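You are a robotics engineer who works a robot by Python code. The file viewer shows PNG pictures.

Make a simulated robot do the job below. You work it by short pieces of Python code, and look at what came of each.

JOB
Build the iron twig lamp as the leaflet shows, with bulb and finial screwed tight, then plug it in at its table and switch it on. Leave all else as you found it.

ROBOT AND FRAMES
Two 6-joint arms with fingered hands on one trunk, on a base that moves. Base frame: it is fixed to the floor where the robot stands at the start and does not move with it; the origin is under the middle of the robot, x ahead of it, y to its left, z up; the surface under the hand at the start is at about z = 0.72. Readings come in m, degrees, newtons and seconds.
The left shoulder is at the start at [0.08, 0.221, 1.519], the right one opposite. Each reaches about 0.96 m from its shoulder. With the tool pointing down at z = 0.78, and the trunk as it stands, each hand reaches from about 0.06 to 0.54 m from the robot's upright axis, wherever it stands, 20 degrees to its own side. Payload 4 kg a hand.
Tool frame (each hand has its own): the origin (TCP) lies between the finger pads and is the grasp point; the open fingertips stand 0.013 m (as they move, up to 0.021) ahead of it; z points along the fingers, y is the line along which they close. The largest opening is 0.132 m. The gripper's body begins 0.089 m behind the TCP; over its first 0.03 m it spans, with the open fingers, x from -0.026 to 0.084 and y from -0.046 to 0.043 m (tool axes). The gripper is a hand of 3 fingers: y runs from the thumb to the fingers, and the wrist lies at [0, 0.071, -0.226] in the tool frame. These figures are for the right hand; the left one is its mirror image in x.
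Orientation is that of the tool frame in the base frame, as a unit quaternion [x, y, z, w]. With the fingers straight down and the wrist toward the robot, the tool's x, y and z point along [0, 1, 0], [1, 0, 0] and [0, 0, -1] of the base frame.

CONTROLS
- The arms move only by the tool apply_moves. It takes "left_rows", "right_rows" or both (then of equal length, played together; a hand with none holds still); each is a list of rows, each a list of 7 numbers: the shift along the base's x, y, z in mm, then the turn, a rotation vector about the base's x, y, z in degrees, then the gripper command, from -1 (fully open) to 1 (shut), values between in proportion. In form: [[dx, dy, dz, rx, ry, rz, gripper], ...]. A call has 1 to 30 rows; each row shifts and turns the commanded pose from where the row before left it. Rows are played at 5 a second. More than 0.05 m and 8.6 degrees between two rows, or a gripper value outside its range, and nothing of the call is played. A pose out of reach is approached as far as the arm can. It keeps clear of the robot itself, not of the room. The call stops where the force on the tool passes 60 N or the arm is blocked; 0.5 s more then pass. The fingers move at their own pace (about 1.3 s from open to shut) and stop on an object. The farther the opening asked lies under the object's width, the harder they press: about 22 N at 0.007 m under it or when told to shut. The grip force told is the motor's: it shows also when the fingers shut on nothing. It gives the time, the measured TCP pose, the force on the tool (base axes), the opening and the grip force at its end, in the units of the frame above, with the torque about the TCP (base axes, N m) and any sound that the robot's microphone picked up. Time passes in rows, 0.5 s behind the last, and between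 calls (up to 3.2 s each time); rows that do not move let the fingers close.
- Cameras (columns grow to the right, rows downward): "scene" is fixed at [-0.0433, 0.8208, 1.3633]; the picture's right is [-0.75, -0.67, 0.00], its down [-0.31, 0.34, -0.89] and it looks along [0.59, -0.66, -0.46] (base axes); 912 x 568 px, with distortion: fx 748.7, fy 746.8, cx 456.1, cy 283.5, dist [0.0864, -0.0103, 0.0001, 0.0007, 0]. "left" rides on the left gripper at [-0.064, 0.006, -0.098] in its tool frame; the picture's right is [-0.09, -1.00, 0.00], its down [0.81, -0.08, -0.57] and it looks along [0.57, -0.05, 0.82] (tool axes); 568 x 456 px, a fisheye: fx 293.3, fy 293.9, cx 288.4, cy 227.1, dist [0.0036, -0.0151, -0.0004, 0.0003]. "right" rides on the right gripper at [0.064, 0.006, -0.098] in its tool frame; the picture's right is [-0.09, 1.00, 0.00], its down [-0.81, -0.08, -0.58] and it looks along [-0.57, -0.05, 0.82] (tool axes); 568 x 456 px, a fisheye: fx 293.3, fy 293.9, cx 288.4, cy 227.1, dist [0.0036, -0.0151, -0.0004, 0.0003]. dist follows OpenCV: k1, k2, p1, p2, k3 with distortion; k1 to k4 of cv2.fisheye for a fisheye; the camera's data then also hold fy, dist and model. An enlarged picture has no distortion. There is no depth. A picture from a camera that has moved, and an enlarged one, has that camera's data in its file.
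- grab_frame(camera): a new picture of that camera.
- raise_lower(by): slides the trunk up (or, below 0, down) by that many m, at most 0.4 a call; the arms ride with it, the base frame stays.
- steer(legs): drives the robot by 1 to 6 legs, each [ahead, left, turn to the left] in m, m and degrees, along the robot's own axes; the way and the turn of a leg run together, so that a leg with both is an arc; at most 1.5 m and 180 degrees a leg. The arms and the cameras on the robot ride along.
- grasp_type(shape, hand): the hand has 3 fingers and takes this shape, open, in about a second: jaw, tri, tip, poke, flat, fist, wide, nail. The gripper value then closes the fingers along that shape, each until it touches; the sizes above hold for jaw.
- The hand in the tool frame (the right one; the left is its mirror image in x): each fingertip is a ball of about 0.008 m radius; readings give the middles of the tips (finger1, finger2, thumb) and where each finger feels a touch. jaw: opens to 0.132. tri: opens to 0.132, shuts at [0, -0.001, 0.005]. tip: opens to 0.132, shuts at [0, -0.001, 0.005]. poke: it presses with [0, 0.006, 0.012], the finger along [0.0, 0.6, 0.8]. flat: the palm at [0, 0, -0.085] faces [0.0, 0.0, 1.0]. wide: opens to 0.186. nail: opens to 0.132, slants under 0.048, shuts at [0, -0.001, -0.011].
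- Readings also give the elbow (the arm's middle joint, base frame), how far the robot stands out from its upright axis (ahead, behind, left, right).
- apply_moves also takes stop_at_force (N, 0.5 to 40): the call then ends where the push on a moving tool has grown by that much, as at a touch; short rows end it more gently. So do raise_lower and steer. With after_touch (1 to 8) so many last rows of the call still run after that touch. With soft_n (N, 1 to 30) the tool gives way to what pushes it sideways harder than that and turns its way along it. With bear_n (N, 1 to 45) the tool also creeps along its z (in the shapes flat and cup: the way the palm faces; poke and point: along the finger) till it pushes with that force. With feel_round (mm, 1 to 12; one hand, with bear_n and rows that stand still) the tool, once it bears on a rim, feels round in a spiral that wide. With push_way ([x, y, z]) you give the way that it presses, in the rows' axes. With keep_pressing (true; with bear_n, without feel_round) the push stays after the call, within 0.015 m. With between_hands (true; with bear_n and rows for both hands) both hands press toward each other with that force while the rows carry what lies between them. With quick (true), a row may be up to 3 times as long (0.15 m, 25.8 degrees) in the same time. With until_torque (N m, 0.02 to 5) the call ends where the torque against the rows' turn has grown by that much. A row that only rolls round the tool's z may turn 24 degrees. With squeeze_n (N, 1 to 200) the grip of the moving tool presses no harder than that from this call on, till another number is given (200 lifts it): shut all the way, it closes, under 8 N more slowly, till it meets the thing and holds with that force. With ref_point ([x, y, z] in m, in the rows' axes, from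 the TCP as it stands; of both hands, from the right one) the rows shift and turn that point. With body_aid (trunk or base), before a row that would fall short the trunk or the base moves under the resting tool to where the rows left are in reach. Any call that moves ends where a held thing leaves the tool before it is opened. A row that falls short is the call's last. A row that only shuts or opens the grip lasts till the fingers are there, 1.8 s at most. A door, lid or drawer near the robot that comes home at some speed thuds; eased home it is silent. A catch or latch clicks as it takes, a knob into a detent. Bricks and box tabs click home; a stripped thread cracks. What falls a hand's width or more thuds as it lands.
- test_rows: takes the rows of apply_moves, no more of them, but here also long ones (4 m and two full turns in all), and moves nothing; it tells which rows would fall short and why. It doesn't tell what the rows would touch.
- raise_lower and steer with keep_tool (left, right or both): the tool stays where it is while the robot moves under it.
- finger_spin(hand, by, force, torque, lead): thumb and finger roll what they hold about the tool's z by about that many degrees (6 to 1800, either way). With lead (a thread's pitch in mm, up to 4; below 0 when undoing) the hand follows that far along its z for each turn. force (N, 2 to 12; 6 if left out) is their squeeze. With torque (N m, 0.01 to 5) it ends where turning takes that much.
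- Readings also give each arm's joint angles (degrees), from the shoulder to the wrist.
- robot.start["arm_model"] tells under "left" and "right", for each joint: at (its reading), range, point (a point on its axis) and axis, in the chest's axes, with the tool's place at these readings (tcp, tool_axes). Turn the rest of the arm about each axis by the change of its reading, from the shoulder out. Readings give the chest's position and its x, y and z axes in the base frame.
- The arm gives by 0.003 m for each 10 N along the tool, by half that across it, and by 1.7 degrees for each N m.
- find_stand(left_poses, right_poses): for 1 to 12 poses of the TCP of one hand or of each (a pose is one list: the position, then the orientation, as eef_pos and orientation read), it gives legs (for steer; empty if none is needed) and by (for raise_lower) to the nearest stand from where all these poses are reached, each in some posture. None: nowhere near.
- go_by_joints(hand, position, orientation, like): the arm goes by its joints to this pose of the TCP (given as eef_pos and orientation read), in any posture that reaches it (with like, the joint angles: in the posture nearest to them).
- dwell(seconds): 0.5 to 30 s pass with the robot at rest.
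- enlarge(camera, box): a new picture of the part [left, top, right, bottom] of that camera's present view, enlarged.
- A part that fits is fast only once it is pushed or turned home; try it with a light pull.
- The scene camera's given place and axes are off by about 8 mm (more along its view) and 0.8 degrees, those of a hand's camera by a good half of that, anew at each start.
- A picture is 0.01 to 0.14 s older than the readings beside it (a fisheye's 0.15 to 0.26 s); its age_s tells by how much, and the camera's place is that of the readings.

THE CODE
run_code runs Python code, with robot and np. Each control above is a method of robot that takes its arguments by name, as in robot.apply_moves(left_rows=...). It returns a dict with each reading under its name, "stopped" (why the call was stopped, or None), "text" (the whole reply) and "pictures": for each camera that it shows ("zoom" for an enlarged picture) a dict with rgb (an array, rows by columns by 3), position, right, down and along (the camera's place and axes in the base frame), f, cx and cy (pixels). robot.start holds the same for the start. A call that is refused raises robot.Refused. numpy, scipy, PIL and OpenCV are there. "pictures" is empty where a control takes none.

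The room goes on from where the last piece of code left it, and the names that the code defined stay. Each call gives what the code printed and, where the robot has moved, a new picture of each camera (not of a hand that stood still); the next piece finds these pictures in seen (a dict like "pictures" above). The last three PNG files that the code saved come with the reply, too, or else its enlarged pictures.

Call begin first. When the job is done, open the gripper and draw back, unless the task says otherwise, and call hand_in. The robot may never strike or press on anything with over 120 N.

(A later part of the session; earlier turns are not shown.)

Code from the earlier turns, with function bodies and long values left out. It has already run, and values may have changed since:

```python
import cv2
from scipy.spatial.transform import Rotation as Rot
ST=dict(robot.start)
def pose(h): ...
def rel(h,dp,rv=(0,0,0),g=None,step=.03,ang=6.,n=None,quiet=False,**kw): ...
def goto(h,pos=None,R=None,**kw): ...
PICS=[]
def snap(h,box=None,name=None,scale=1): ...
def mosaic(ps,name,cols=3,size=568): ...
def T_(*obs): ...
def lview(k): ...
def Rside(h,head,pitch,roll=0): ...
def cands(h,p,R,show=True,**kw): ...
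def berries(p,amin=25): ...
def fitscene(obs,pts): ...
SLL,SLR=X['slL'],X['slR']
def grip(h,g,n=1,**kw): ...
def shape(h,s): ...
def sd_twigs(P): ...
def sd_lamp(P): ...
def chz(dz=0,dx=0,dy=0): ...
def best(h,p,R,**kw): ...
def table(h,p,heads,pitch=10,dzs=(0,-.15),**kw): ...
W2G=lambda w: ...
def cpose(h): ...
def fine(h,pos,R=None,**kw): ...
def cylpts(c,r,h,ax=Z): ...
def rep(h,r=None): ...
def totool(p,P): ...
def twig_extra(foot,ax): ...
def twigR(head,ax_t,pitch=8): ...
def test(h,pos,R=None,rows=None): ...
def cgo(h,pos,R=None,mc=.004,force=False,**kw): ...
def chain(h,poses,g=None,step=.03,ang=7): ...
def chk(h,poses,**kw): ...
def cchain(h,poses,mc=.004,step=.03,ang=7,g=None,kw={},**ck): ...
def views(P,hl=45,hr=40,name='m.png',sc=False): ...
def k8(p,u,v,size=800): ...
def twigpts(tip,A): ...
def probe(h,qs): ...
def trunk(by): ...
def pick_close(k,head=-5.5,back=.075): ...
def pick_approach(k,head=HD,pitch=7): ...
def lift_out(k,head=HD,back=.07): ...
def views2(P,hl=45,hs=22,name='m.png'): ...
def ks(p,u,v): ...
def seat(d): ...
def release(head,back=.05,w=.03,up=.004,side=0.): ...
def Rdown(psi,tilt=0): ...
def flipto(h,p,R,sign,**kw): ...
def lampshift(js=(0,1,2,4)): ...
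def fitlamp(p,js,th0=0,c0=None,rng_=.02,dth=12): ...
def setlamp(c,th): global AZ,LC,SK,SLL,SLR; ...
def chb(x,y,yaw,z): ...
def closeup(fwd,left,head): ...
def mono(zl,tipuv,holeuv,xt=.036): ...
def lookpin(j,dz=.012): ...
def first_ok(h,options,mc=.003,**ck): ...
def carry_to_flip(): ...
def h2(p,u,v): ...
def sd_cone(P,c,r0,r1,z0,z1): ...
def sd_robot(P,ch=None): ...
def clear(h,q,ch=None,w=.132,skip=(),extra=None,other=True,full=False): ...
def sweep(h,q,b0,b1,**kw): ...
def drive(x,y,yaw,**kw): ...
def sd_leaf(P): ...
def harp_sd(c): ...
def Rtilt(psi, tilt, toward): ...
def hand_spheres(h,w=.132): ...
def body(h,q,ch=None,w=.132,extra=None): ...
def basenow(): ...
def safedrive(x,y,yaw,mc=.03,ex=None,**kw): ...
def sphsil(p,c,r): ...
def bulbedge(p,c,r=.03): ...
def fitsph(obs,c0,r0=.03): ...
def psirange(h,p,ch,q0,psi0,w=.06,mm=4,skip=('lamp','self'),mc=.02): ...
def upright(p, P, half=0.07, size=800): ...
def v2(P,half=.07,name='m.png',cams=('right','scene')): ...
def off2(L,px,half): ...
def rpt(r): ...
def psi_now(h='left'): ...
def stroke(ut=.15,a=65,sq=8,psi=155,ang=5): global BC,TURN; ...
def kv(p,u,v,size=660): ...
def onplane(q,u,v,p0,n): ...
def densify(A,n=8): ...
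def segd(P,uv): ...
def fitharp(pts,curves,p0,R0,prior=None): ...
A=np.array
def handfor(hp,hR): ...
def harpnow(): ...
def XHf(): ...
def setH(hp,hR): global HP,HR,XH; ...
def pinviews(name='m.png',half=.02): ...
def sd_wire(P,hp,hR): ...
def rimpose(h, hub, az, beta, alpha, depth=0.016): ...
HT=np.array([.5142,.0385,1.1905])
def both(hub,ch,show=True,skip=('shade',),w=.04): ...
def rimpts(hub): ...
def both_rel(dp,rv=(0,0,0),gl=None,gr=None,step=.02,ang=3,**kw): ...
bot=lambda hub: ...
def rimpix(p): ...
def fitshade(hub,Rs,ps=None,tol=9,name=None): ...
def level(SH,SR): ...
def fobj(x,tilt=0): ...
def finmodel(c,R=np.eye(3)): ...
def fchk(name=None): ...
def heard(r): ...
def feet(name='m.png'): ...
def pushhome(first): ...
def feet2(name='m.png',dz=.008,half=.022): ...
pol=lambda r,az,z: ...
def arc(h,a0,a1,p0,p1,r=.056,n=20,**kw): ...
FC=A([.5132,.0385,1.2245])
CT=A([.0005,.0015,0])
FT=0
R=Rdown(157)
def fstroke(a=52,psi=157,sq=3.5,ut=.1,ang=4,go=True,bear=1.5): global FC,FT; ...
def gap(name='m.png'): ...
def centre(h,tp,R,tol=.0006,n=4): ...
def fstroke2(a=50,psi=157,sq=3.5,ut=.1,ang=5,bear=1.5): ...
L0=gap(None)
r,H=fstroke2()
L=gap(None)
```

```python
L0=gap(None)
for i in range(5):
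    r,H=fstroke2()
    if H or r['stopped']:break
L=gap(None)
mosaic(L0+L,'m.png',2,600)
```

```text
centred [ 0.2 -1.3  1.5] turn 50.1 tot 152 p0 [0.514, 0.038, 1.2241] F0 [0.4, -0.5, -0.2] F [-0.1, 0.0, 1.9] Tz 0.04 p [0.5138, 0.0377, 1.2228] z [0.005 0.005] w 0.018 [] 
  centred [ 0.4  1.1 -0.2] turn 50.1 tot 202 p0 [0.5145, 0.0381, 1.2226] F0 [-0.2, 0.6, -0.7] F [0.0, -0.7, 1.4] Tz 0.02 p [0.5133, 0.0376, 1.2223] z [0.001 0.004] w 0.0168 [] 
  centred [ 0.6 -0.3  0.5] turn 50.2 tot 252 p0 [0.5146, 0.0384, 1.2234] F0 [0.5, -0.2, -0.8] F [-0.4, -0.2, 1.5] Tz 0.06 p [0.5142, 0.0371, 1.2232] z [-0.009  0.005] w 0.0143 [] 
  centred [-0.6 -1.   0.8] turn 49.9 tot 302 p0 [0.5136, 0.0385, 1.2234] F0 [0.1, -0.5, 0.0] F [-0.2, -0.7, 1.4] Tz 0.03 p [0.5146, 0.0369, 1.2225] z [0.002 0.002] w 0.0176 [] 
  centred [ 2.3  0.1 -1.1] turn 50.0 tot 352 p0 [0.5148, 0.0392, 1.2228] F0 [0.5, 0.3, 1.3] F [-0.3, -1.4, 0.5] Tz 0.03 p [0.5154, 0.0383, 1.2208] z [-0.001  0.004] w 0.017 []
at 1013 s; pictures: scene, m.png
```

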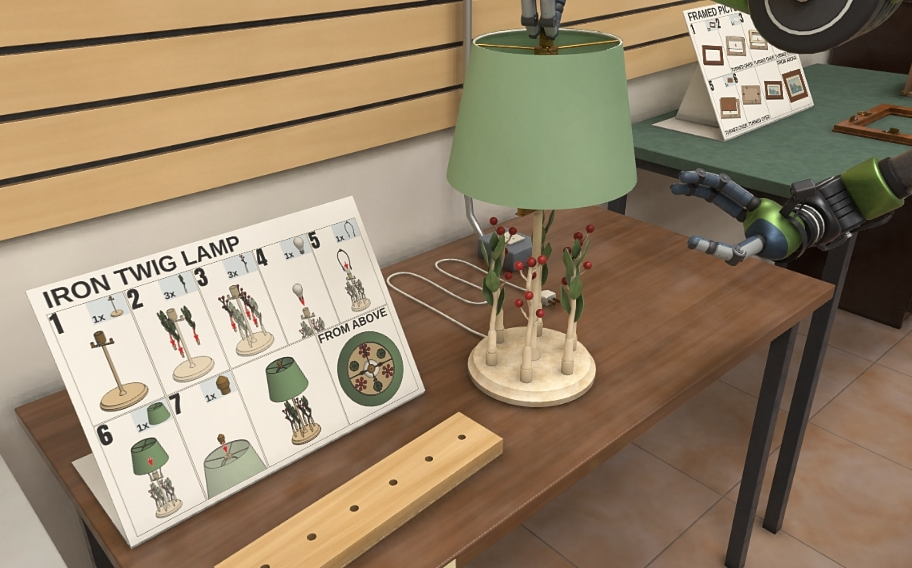

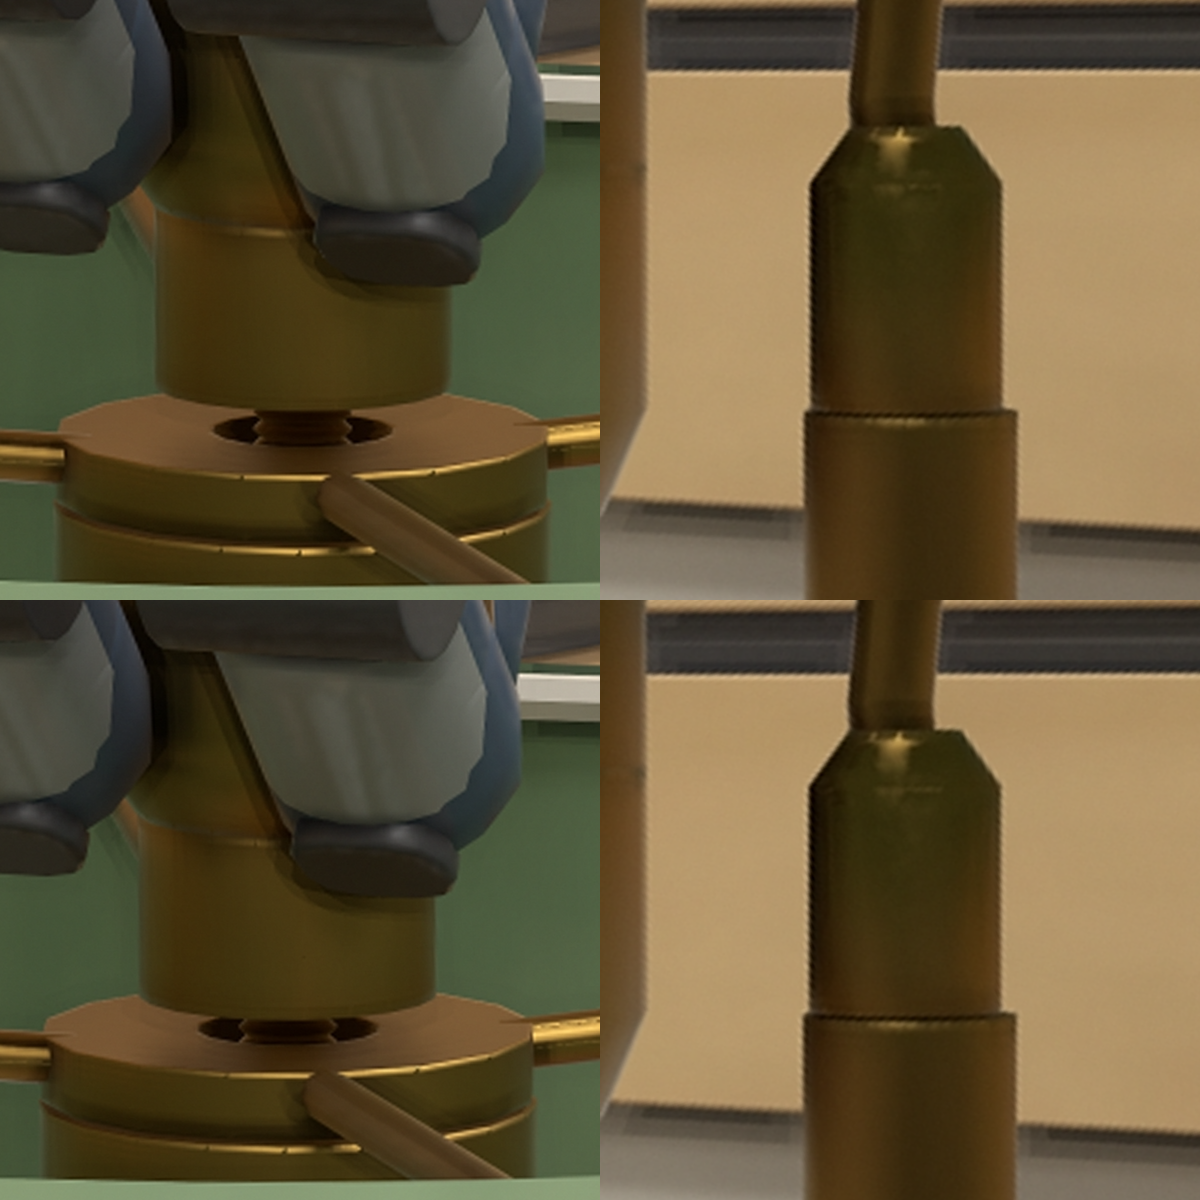

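```python
def fstroke2(a=50,psi=157,sq=3.5,ut=.1,ang=5,bear=1.5,n=2):
    r=grip('left',W2G(.032),1);H=heard(r);R=Rdown(psi);h,e=centre('left',FC-R@CT,R,n=n);H+=h
    print('  centred',(e*1000).round(1),end=' ')
    r,h=fstroke(a=a,psi=psi,sq=sq,ut=ut,ang=ang,go=False,bear=bear)
    return r,H+h
L0=gap(None)
for i in range(10):
    r,H=fstroke2()
    if H or r['stopped']:break
L=gap(None)
mosaic(L0+L,'m.png',2,600)
```

```text
centred [0.4 0.7 1.1] turn 49.8 tot 402 p0 [0.5141, 0.039, 1.2235] F0 [-0.5, -0.6, -0.1] F [-0.1, 0.2, 1.6] Tz 0.02 p [0.5141, 0.0379, 1.2237] z [0.001 0.006] w 0.0166 [] 
  centred [ 0.1 -0.  -0.2] turn 49.8 tot 452 p0 [0.5152, 0.0378, 1.2227] F0 [0.0, -0.3, 0.4] F [-0.6, 0.5, 2.2] Tz 0.0 p [0.5137, 0.0366, 1.2219] z [0.002 0.   ] w 0.016 [] 
  centred [0.6 0.5 0.6] turn 49.6 tot 501 p0 [0.5139, 0.0395, 1.223] F0 [0.1, -1.2, 0.0] F [0.5, 0.5, -0.7] Tz 0.0 p [0.515, 0.0375, 1.2216] z [0.001 0.004] w 0.0175 [] 
  centred [-0.2 -1.8  0.9] turn 50.2 tot 552 p0 [0.5142, 0.037, 1.222] F0 [-0.5, -0.3, 0.6] F [0.1, 0.3, 2.0] Tz 0.04 p [0.5136, 0.0371, 1.222] z [0.001 0.008] w 0.0172 [] 
  centred [ 0.7  0.1 -1.4] turn 50.1 tot 602 p0 [0.514, 0.0383, 1.22] F0 [-0.3, -0.1, -0.2] F [0.6, -0.7, 0.1] Tz 0.03 p [0.515, 0.0374, 1.2194] z [0.001 0.006] w 0.0171 [] 
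  centred [ 0.5  1.5 -1.8] turn 50.2 tot 652 p0 [0.5147, 0.0391, 1.222] F0 [0.0, -0.8, 0.3] F [-0.9, 1.2, 1.9] Tz 0.03 p [0.5146, 0.0382, 1.2206] z [-0.001  0.004] w 0.0168 [] 
  centred [ 1.   2.  -0.9] turn 50.0 tot 702 p0 [0.5145, 0.0385, 1.2221] F0 [0.3, -0.4, 0.4] F [-0.6, -1.0, 1.8] Tz 0.05 p [0.5136, 0.0386, 1.2215] z [0.001 0.004] w 0.0167 [] 
  centred [-1.   1.3 -1. ] turn 50.0 tot 752 p0 [0.5142, 0.0393, 1.2216] F0 [0.5, -0.7, -0.2] F [0.7, 0.1, -0.4] Tz 0.05 p [0.514, 0.0382, 1.2212] z [-0.005  0.005] w 0.0178 [] 
  centred [0.3 0.2 0.7] turn 50.0 tot 802 p0 [0.5145, 0.0393, 1.2204] F0 [0.1, 0.0, 0.2] F [-0.4, -0.6, 1.4] Tz 0.04 p [0.5138, 0.0387, 1.2212] z [0.003 0.005] w 0.0168 [] 
  centred [-0.7  1.5  1.1] turn 49.9 tot 852 p0 [0.5137, 0.0396, 1.2204] F0 [0.2, -0.2, 0.6] F [0.1, -0.2, 1.2] Tz 0.04 p [0.5119, 0.0378, 1.2199] z [0.003 0.005] w 0.0167 []
at 1088 s; pictures: scene, m.png
```

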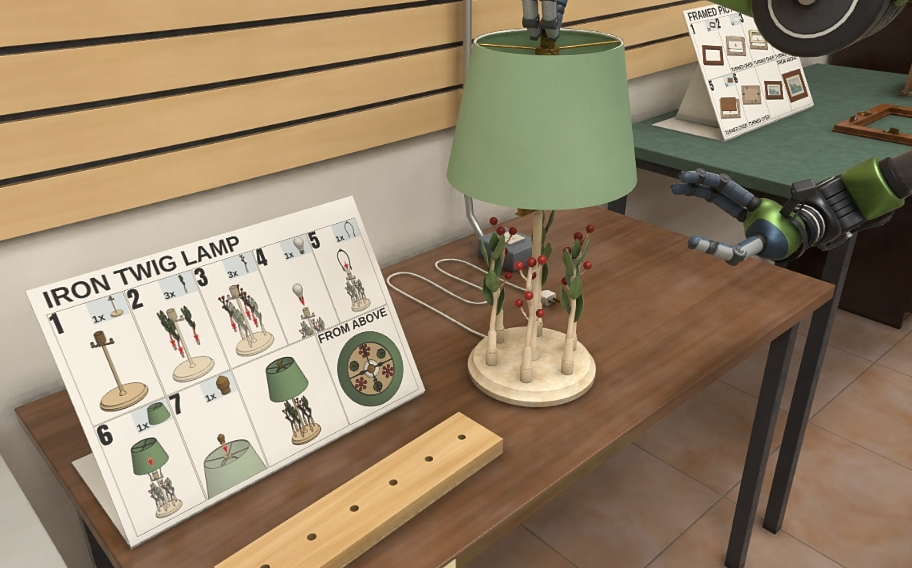

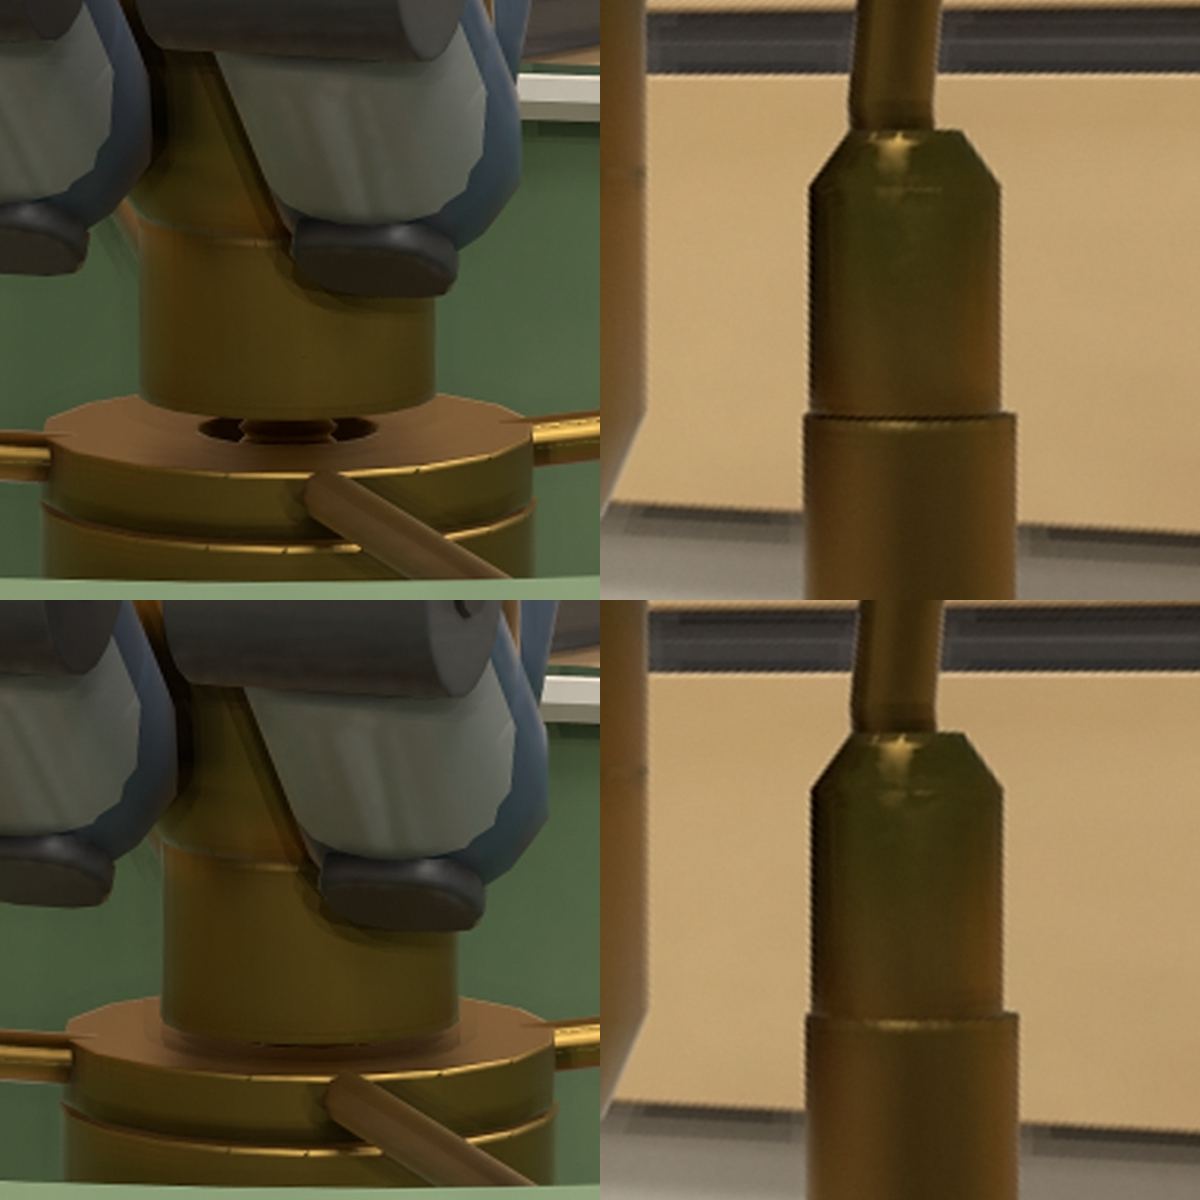

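```python
L0=gap(None)
for i in range(4):
    r,H=fstroke2()
    if H or r['stopped']:break
r=grip('left',W2G(.04),1);rpt(r)
r=rel('left',[0,0,.04],step=.01);rpt(r)
L=gap(None)
mosaic(L0+L,'m.png',2,600)
print(FC)
```

```text
centred [-0.6  0.5  0.1] turn 50.0 tot 902 p0 [0.5134, 0.0385, 1.2199] F0 [-0.5, -0.5, 0.0] F [-0.4, 0.1, 0.0] Tz 0.01 p [0.5138, 0.0373, 1.2202] z [0.008 0.003] w 0.0164 [] 
  centred [-0.8 -0.2 -1.1] turn 49.9 tot 952 p0 [0.5129, 0.0375, 1.2189] F0 [-0.4, 0.5, -1.5] F [-0.8, 1.2, 1.0] Tz 0.05 p [0.5127, 0.0367, 1.2175] z [0.005 0.007] w 0.017 [] 
  centred [ 1.  -0.5  2.1] turn 49.8 tot 1001 p0 [0.5157, 0.0385, 1.2213] F0 [0.0, 0.2, 0.2] F [-0.1, -0.9, 2.2] Tz 0.0 p [0.5148, 0.0374, 1.2205] z [0.004 0.003] w 0.0179 [] 
  centred [-1.   0.8  0.6] turn 49.9 tot 1051 p0 [0.5146, 0.039, 1.2207] F0 [0.7, -1.0, 1.2] F [-0.3, -0.4, 0.7] Tz 0.04 p [0.5131, 0.0376, 1.2209] z [0.001 0.006] w 0.0184 [] 
   >> left joints allow a turn about the tool's z of: [20.0, -50.0]
left p [0.5144 0.0383 1.2612] z [ 0.001  0.006 -1.   ] F [0.0, 0.3, -0.5] T [0.04, 0.04, -0.02] w 0.0392 g 0.0 q [1, 37, 0, 92, 41, -110, 127] stop: 
   >> left joints allow a turn about the tool's z of: [10.0, -50.0]
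[0.5132 0.0385 1.2216]
at 1120 s; pictures: scene, left, m.png
```

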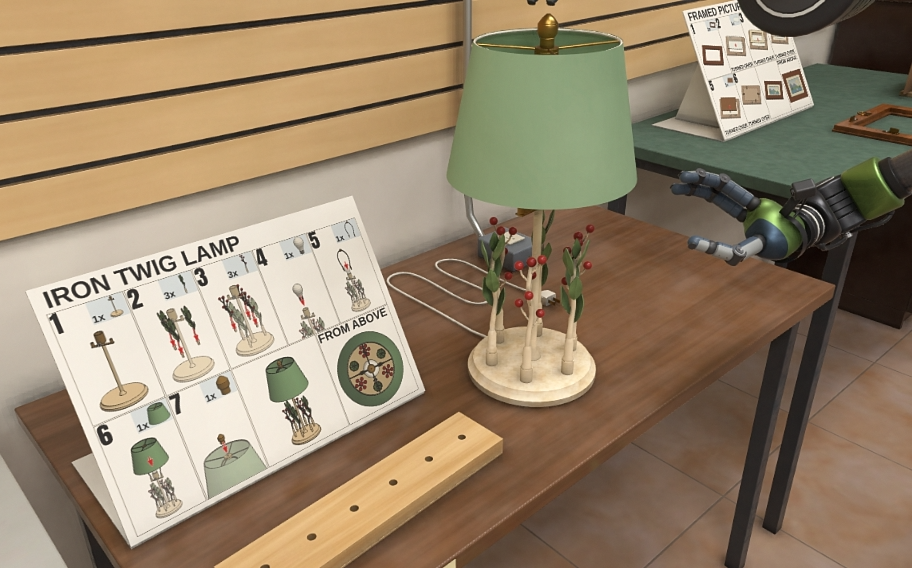

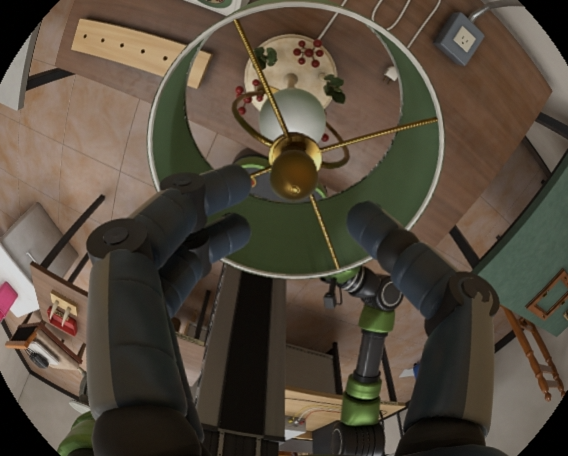

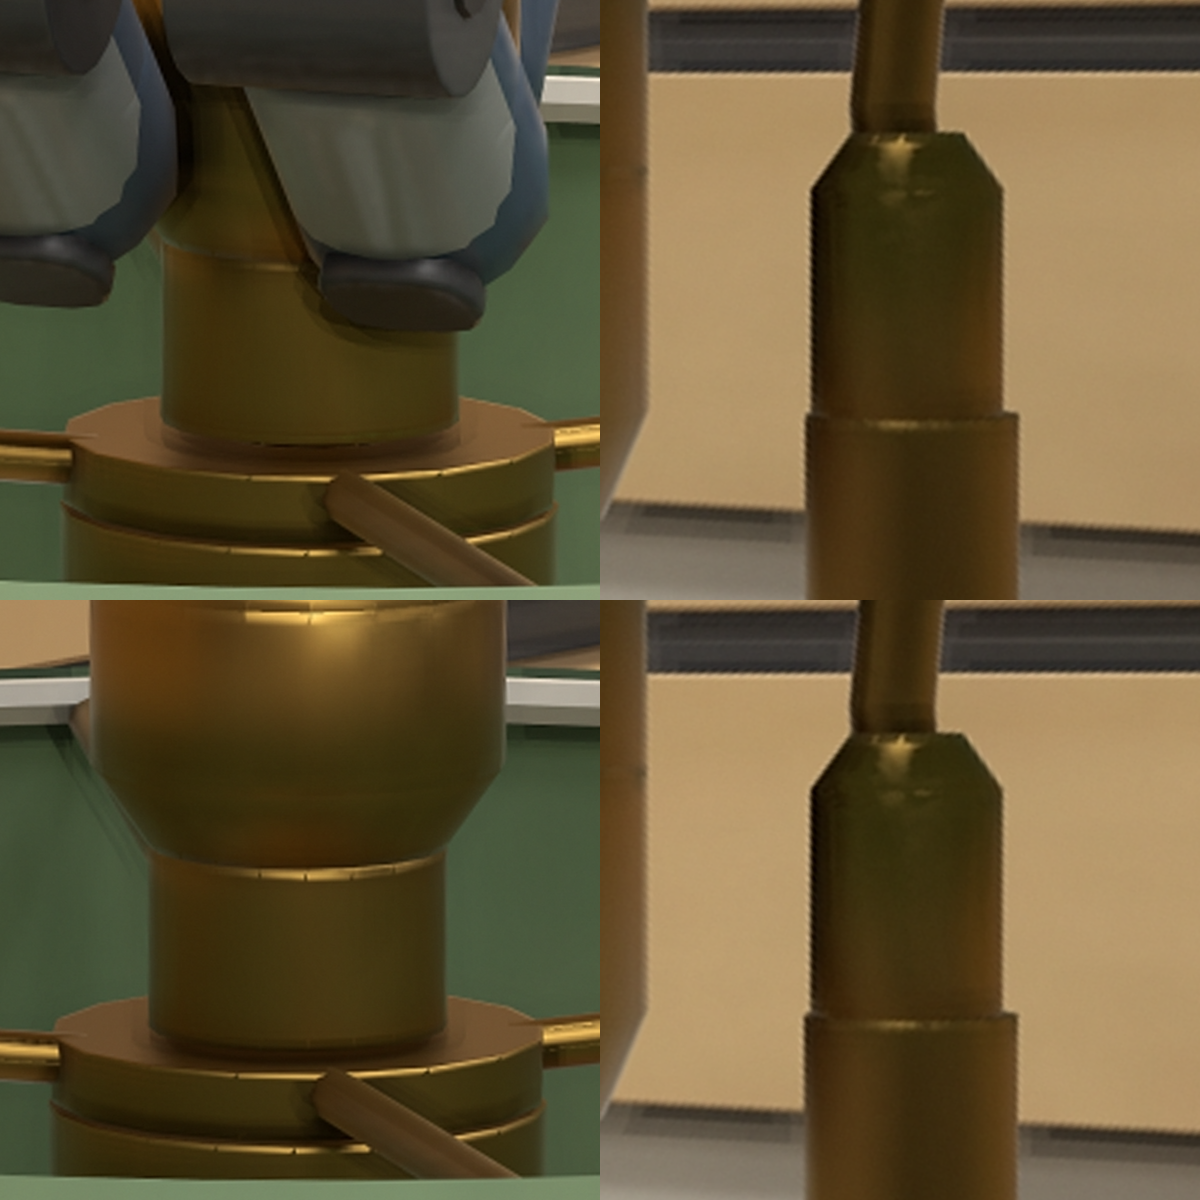

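```python
def relatch():
    Rp=Rdown(150)
    TH=A(ST['left_fingertips'][2])*[0,1,1];thumb=HT+[0,-.0265,-.002];tp=thumb-Rp@TH+[-.0008,0,0]
    print('TH',TH,'tp',tp)
    assert pose('left')[0][2]>1.253
    r=goto('left',tp+[0,0,.068],Rp,step=.01,ang=6);rpt(r)
    r=fine('left',tp+[0,0,.06],Rp);rpt(r)
    r=rel('left',[0,0,-.048],step=.005,stop_at_force=3);rpt(r)
    if r['stopped']:return r
    r=fine('left',tp+[0,0,.012],Rp);rpt(r)
    return r
r=relatch()
L=v2(HT+[0,-.015,.0],.04,'m.png',cams=('scene','left'))
```

```text
TH [-0.     -0.0286  0.0044] tp [0.4886 0.0263 1.1929]
left p [0.4877 0.0254 1.2614] z [ 0.004  0.    -1.   ] F [0.0, 0.1, -0.6] T [-0.02, 0.03, -0.01] w 0.0392 g 0.0 q [-4, 29, 0, 107, 17, -98, 162] stop: 
   >> left joints allow a turn about the tool's z of: [50.0, -10.0]
left p [0.4882 0.027  1.2498] z [-0.001 -0.005 -1.   ] F [0.8, 0.6, 0.9] T [-0.03, 0.03, -0.02] w 0.0392 g 0.1 q [-4, 28, 0, 106, 17, -97, 162] stop: 
   >> left joints allow a turn about the tool's z of: [50.0, -10.0]
left p [0.4896 0.028  1.2022] z [-0.003 -0.002 -1.   ] F [0.6, 0.2, -0.2] T [-0.02, 0.0, -0.01] w 0.0392 g 0.0 q [-4, 24, 0, 103, 17, -90, 160] stop: 
   >> left joints allow a turn about the tool's z of: [60.0, -10.0]
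left p [0.4878 0.0258 1.203 ] z [ 0.002  0.001 -1.   ] F [0.1, -0.2, -0.1] T [0.0, -0.01, -0.01] w 0.0392 g 0.0 q [-4, 24, 0, 104, 16, -90, 160] stop: 
   >> left joints allow a turn about the tool's z of: [60.0, -10.0]
at 1126 s; pictures: scene, left, m.png
```

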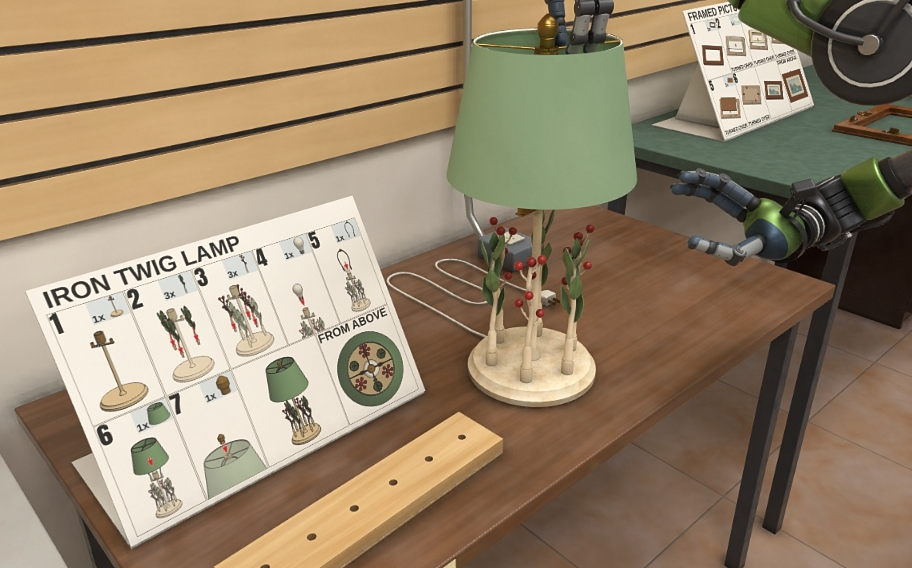

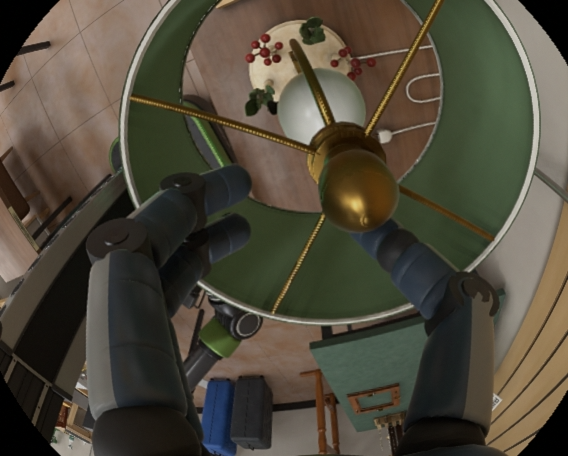

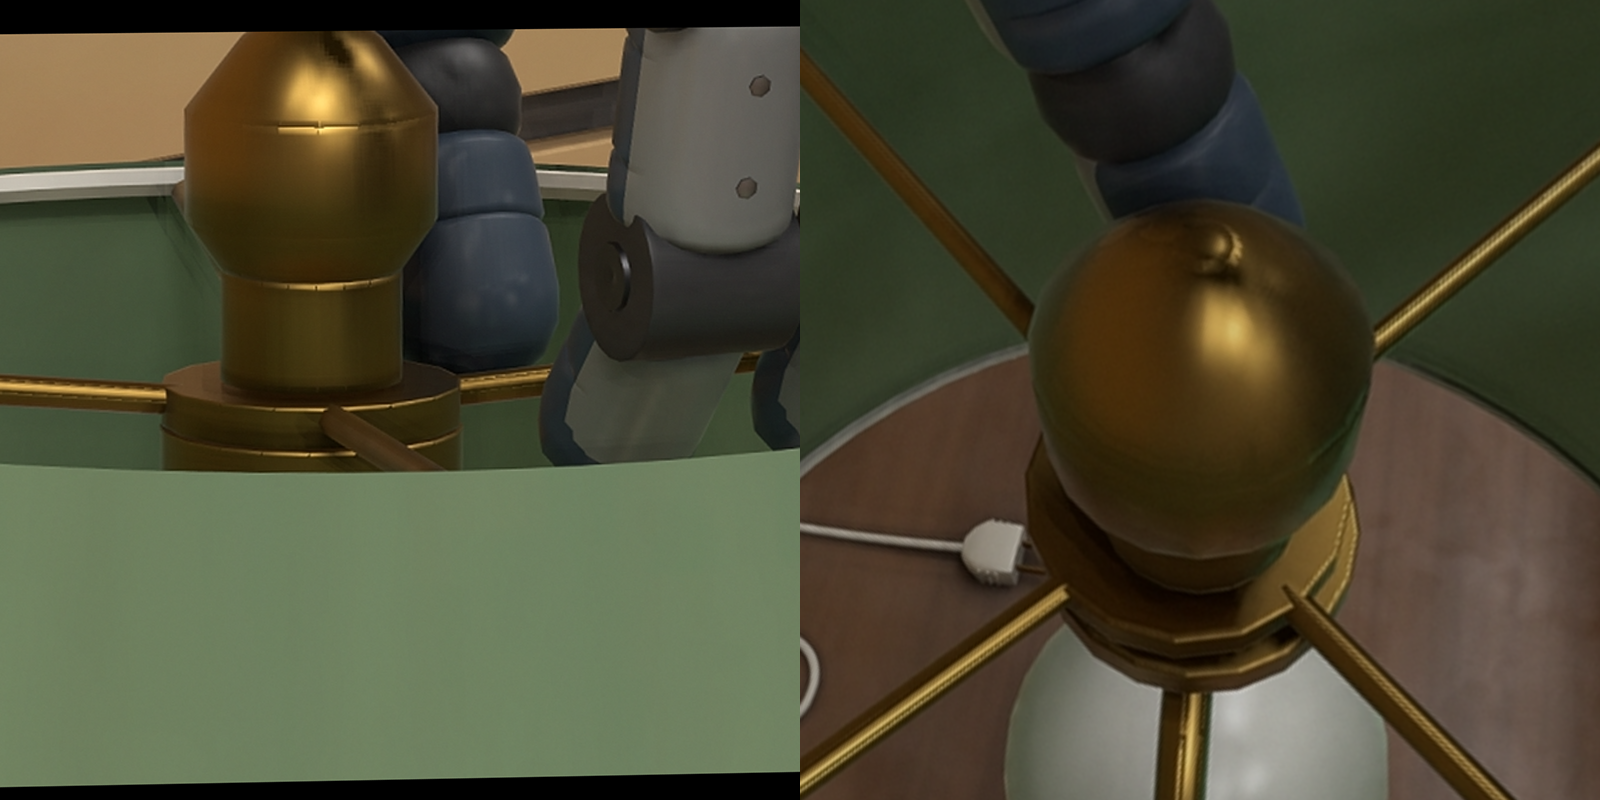

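```python
r=rel('left',[0,0,-.018],step=.0015,stop_at_force=3);rpt(r)
r=rel('left',[0,0,.01],step=.003);rpt(r)
r=rel('left',[0,0,.056],step=.01);rpt(r)
L=gap()
```

```text
left p [0.4879 0.0258 1.1928] z [ 0.005  0.003 -1.   ] F [0.5, 0.0, 2.3] T [0.0, -0.09, -0.01] w 0.0398 g 0.0 q [-4, 23, 0, 103, 16, -89, 159] stop: stopped in row 11 (left hand): the force on the tool changed by as much as was asked; the commanded pose now l
    > left_touch: [-, -, [-0.002, -0.0267, 0.0113]]
    > heard: snap
   >> left joints allow a turn about the tool's z of: [60.0, -10.0]
   >> heard: snap
   >> stopped in row 11 (left hand): the force on the tool changed by as much as was asked; the commanded pose now lies on the row's line, as far along as the tool got
left p [0.4863 0.0251 1.1999] z [ 0.002  0.001 -1.   ] F [-0.5, 0.2, -0.3] T [0.01, -0.02, 0.0] w 0.0397 g 0.0 q [-4, 24, 0, 103, 16, -90, 160] stop: 
   >> left joints allow a turn about the tool's z of: [60.0, -10.0]
left p [0.488  0.0282 1.257 ] z [ 0.004  0.    -1.   ] F [0.3, 0.2, 0.6] T [0.01, -0.05, 0.02] w 0.0397 g 0.1 q [-4, 29, 0, 106, 16, -98, 162] stop: 
   >> left joints allow a turn about the tool's z of: [50.0, -10.0]
at 1132 s; pictures: scene, left, m.png
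```

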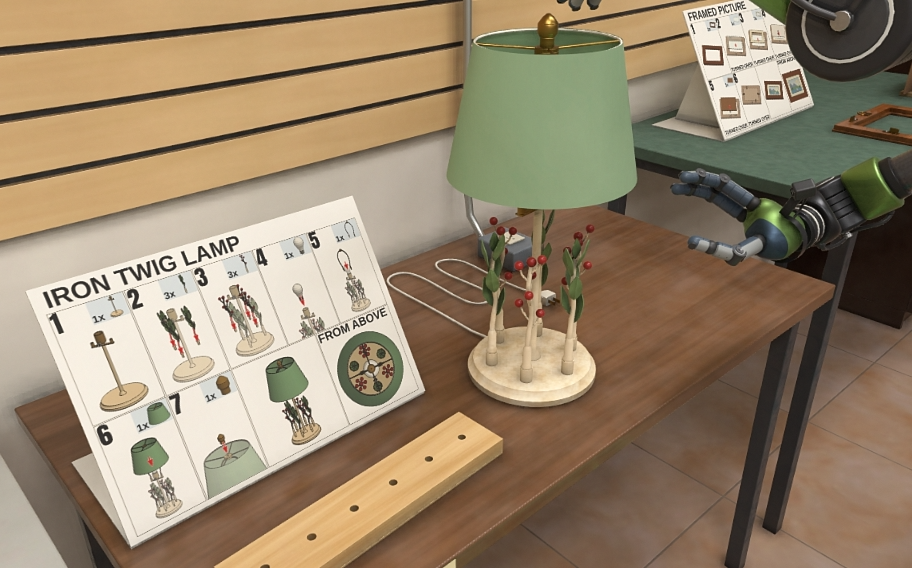

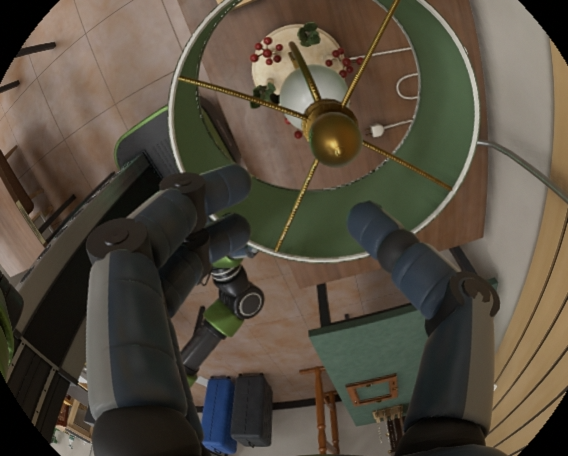

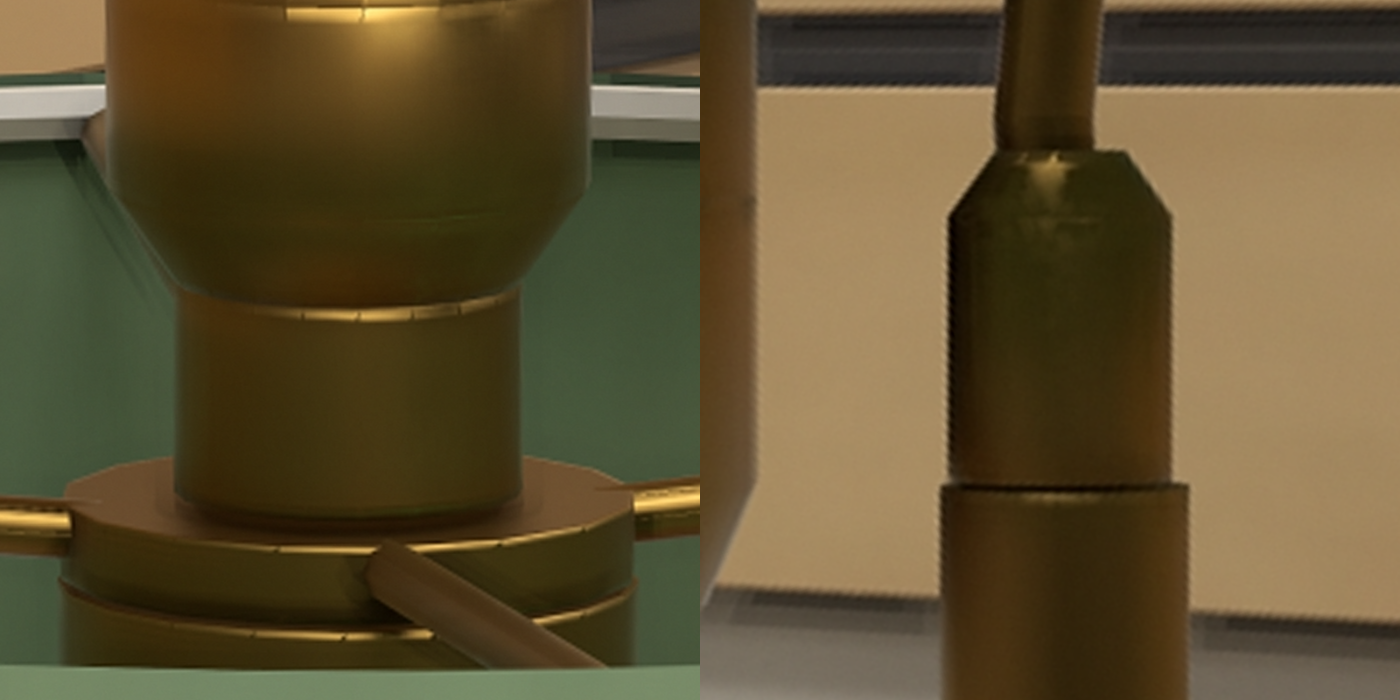

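```python
idx=[p['id'] for p in PICS if p['cam']=='left' and p['rgb'].shape[:2]==(456,568) and p['st'].get('left_width',1)<.02 and p['st']['clock']>900]
print(idx,[(PICS[i]['st']['clock'],PICS[i]['st']['left_eef_pos']) for i in idx])
FC=A([.5137,.0387,1.2220])
R=Rdown(157)
r=goto('left',FC-R@CT+[0,0,.036],R,step=.01);rpt(r)
r=fine('left',FC-R@CT+[0,0,.030],R)
r=rel('left',[0,0,-.028],step=.005,stop_at_force=2);rpt(r)
r=grip('left',W2G(.032),1);print(centre('left',FC-R@CT,R,n=2))
a=snap('left');ref=PICS[idx[-1]]
def crop(p,c=(300,215),h=60,s=800):
    return cv2.resize(p['rgb'][c[1]-h:c[1]+h,c[0]-h:c[0]+h],(s,s),interpolation=cv2.INTER_CUBIC)
mosaic([crop(ref),crop(a)],'m.png',2,800)
```

```text
[467, 468, 469, 470, 471, 472, 473, 474, 475, 476, 499] [(912.7, [0.5129, 0.0369, 1.2867]), (914.2, [0.5129, 0.0369, 1.2866]), (918.7, [0.5129, 0.0369, 1.2866]), (919.7, [0.5129, 0.0369, 1.2866]), (927.5, [0.4768, 0.077, 1.2693]), (929.0, [0.4751, 0.0751, 1.2126]), (930.5, [0.477, 0.0744, 1.2003]), (934.9, [0.459, 0.0365, 1.2381]), (937.0, [0.459, 0.0364, 1.2017]), (941.5, [0.4819, -0.0084, 1.2012]), (960.7, [0.5158, 0.0375, 1.2222])]
left p [0.515  0.0351 1.2571] z [-0.003  0.001 -1.   ] F [-0.3, 0.2, -0.5] T [-0.02, 0.0, -0.01] w 0.0397 g 0.0 q [-4, 32, 0, 101, 13, -95, 165] stop: 
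   >> left joints allow a turn about the tool's z of: [60.0, 0.0]
left p [0.5155 0.0383 1.2516] z [ 0.001  0.003 -1.   ] F [0.5, -0.3, -0.2] T [0.02, -0.01, 0.01] w 0.0397 g 0.0 q [-3, 31, 0, 101, 13, -94, 165] stop: 
left p [0.5141 0.0388 1.2236] z [-0.001  0.002 -1.   ] F [0.8, 0.0, 0.0] T [0.03, 0.02, 0.0] w 0.0397 g 0.0 q [-3, 29, 0, 100, 13, -90, 164] stop: 
   >> left joints allow a turn about the tool's z of: [60.0, -10.0]
([], array([-0.0016,  0.0012, -0.0008]))
at 1138 s; pictures: scene, left, m.png
```

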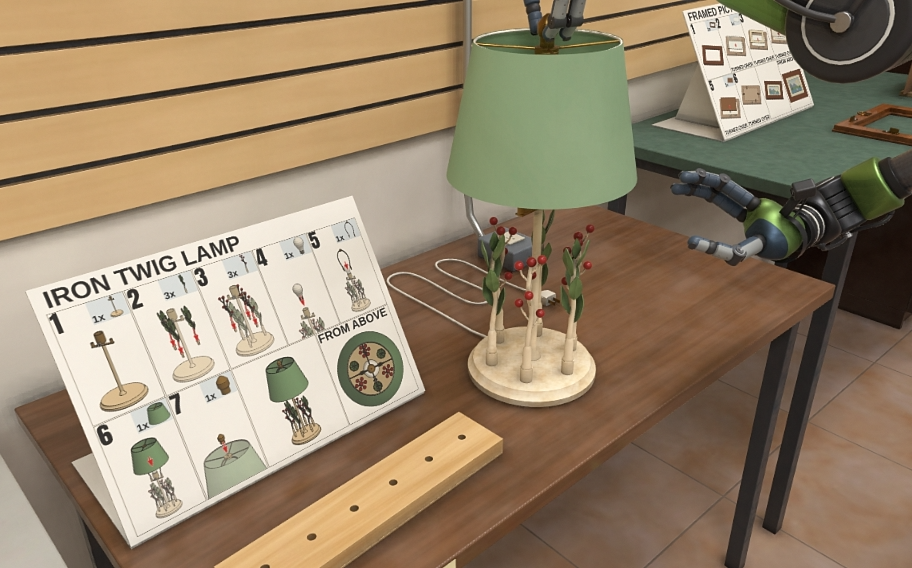

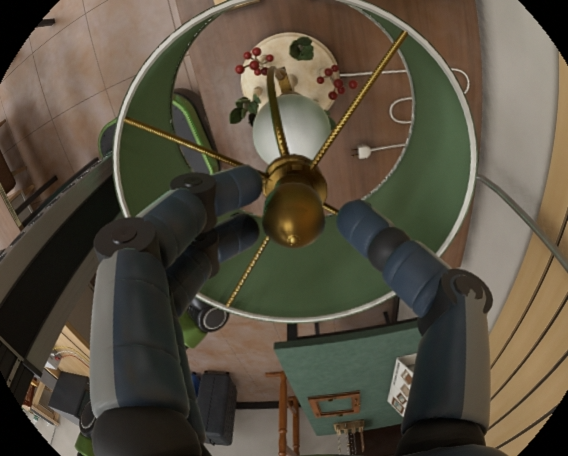

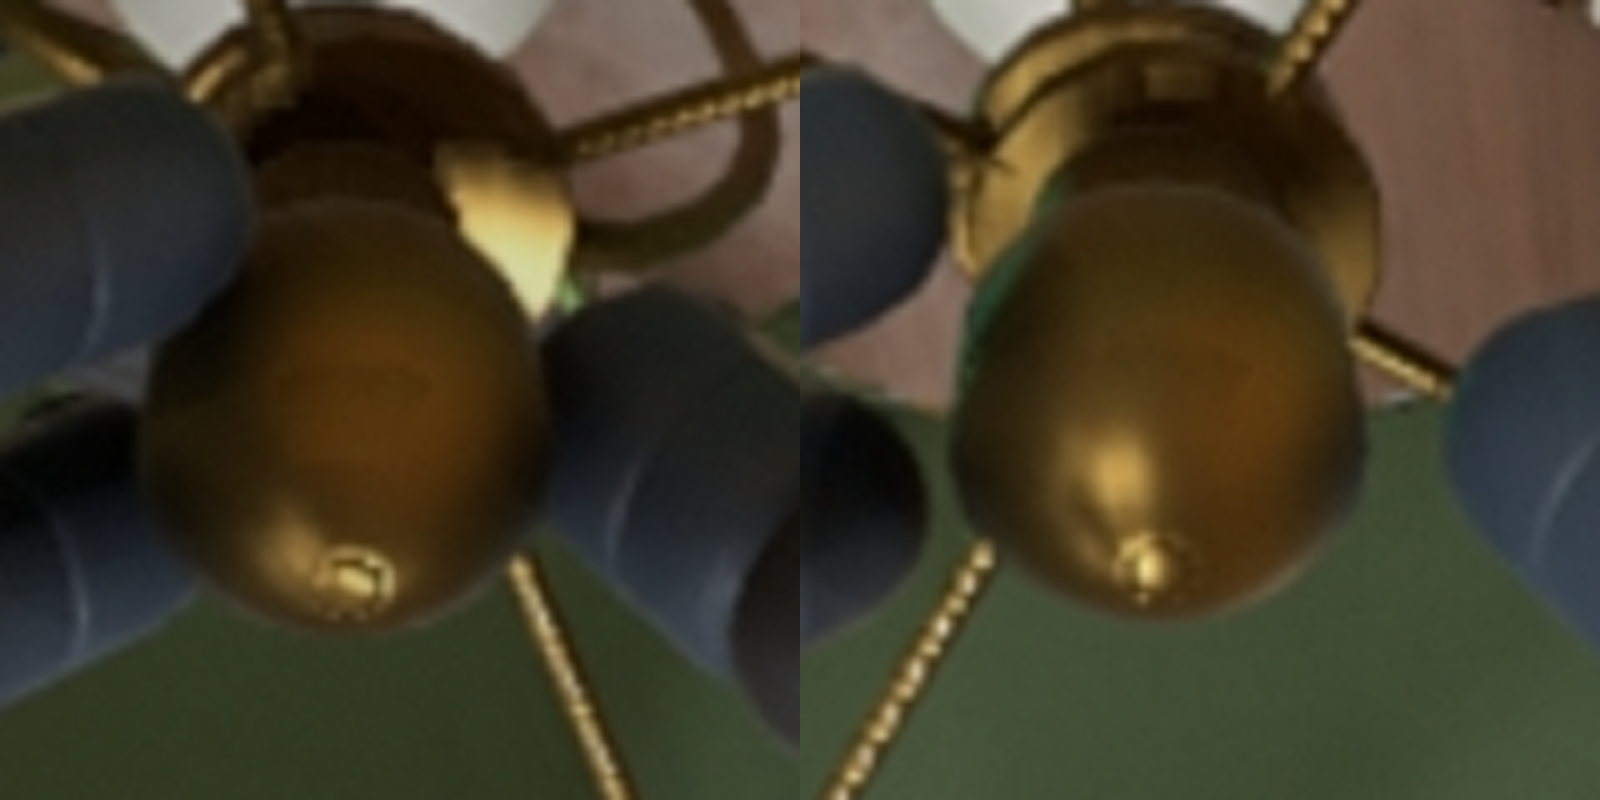

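```python
r=rel('left',-.0006*R[:,1]);a=snap('left')
r=grip('left',1,2,squeeze_n=2.5,soft_n=1);rpt(r);rep('left');b=snap('left')
mosaic([crop(ref),crop(a),crop(b)],'m.png',3,660)
```

```text
left p [0.5134 0.0401 1.2204] z [-0.003  0.005 -1.   ] F [0.2, -0.6, -1.2] T [0.01, 0.01, -0.04] w 0.0298 g 0.1 q [-3, 28, 0, 100, 12, -90, 164] stop: 
   >> left joints allow a turn about the tool's z of: [70.0, 0.0]
left p [0.5135 0.0399 1.2204] z [-0.003  0.005 -1.   ] F [-0.3, 0.2, 0.1] T [0.0, 0.0, 0.0] w 0.0171 g 2.5 q [-3, 28, 0, 100, 12, -90, 164] stop: 
    > left_touch: [[-0.0069, 0.0118, 0.0045], [0.0084, 0.011, 0.0057], [0.0, -0.0114, 0.0039]]
at 1139 s; pictures: scene, left, m.png
```

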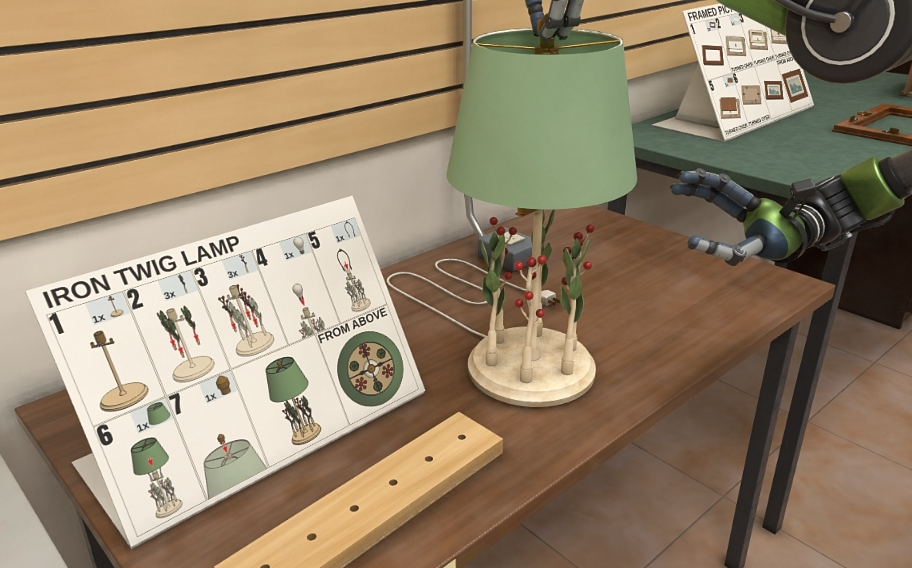

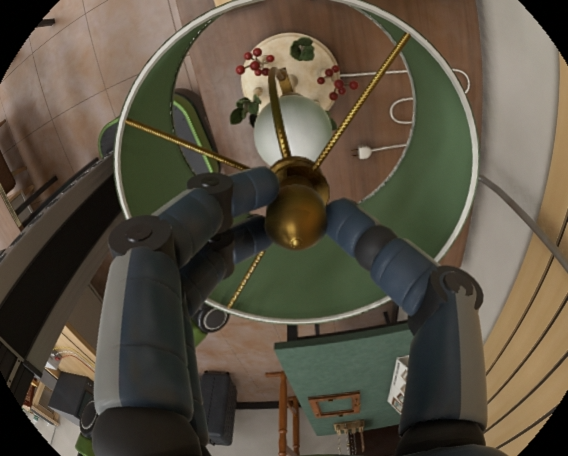

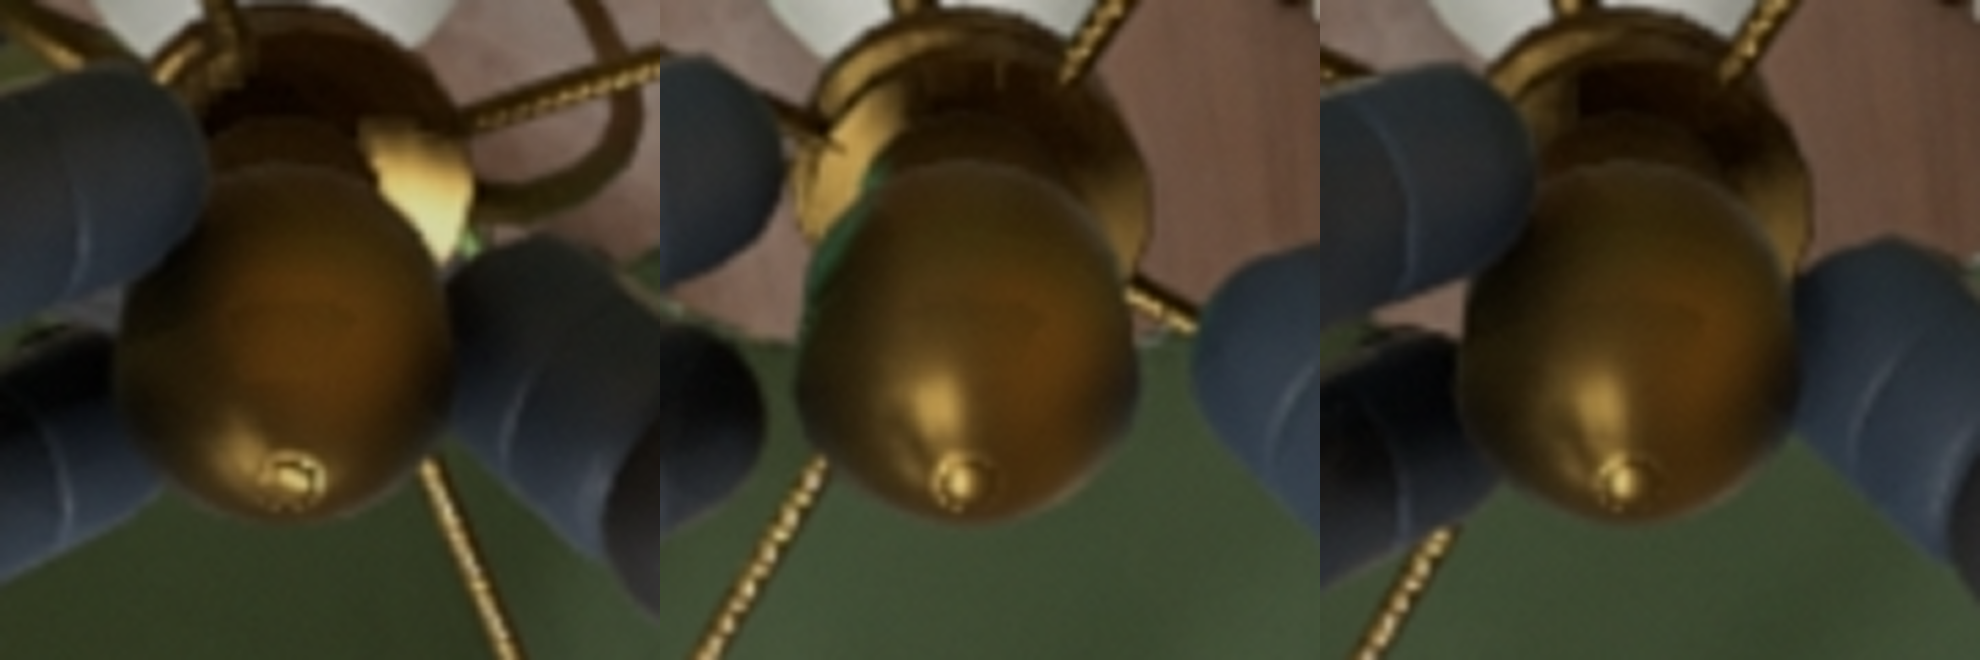

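```python
r,H=fstroke(a=50,sq=4,ut=.1,ang=3,go=False,bear=1.5)
L=gap()
```

```text
turn 50.0 tot 1101 p0 [0.5137, 0.0399, 1.2202] F0 [0.4, 0.4, -0.9] F [-1.4, -2.2, 1.7] Tz 0.02 p [0.5136, 0.038, 1.2186] z [0.005 0.005] w 0.0168 []
at 1144 s; pictures: scene, left, m.png
```

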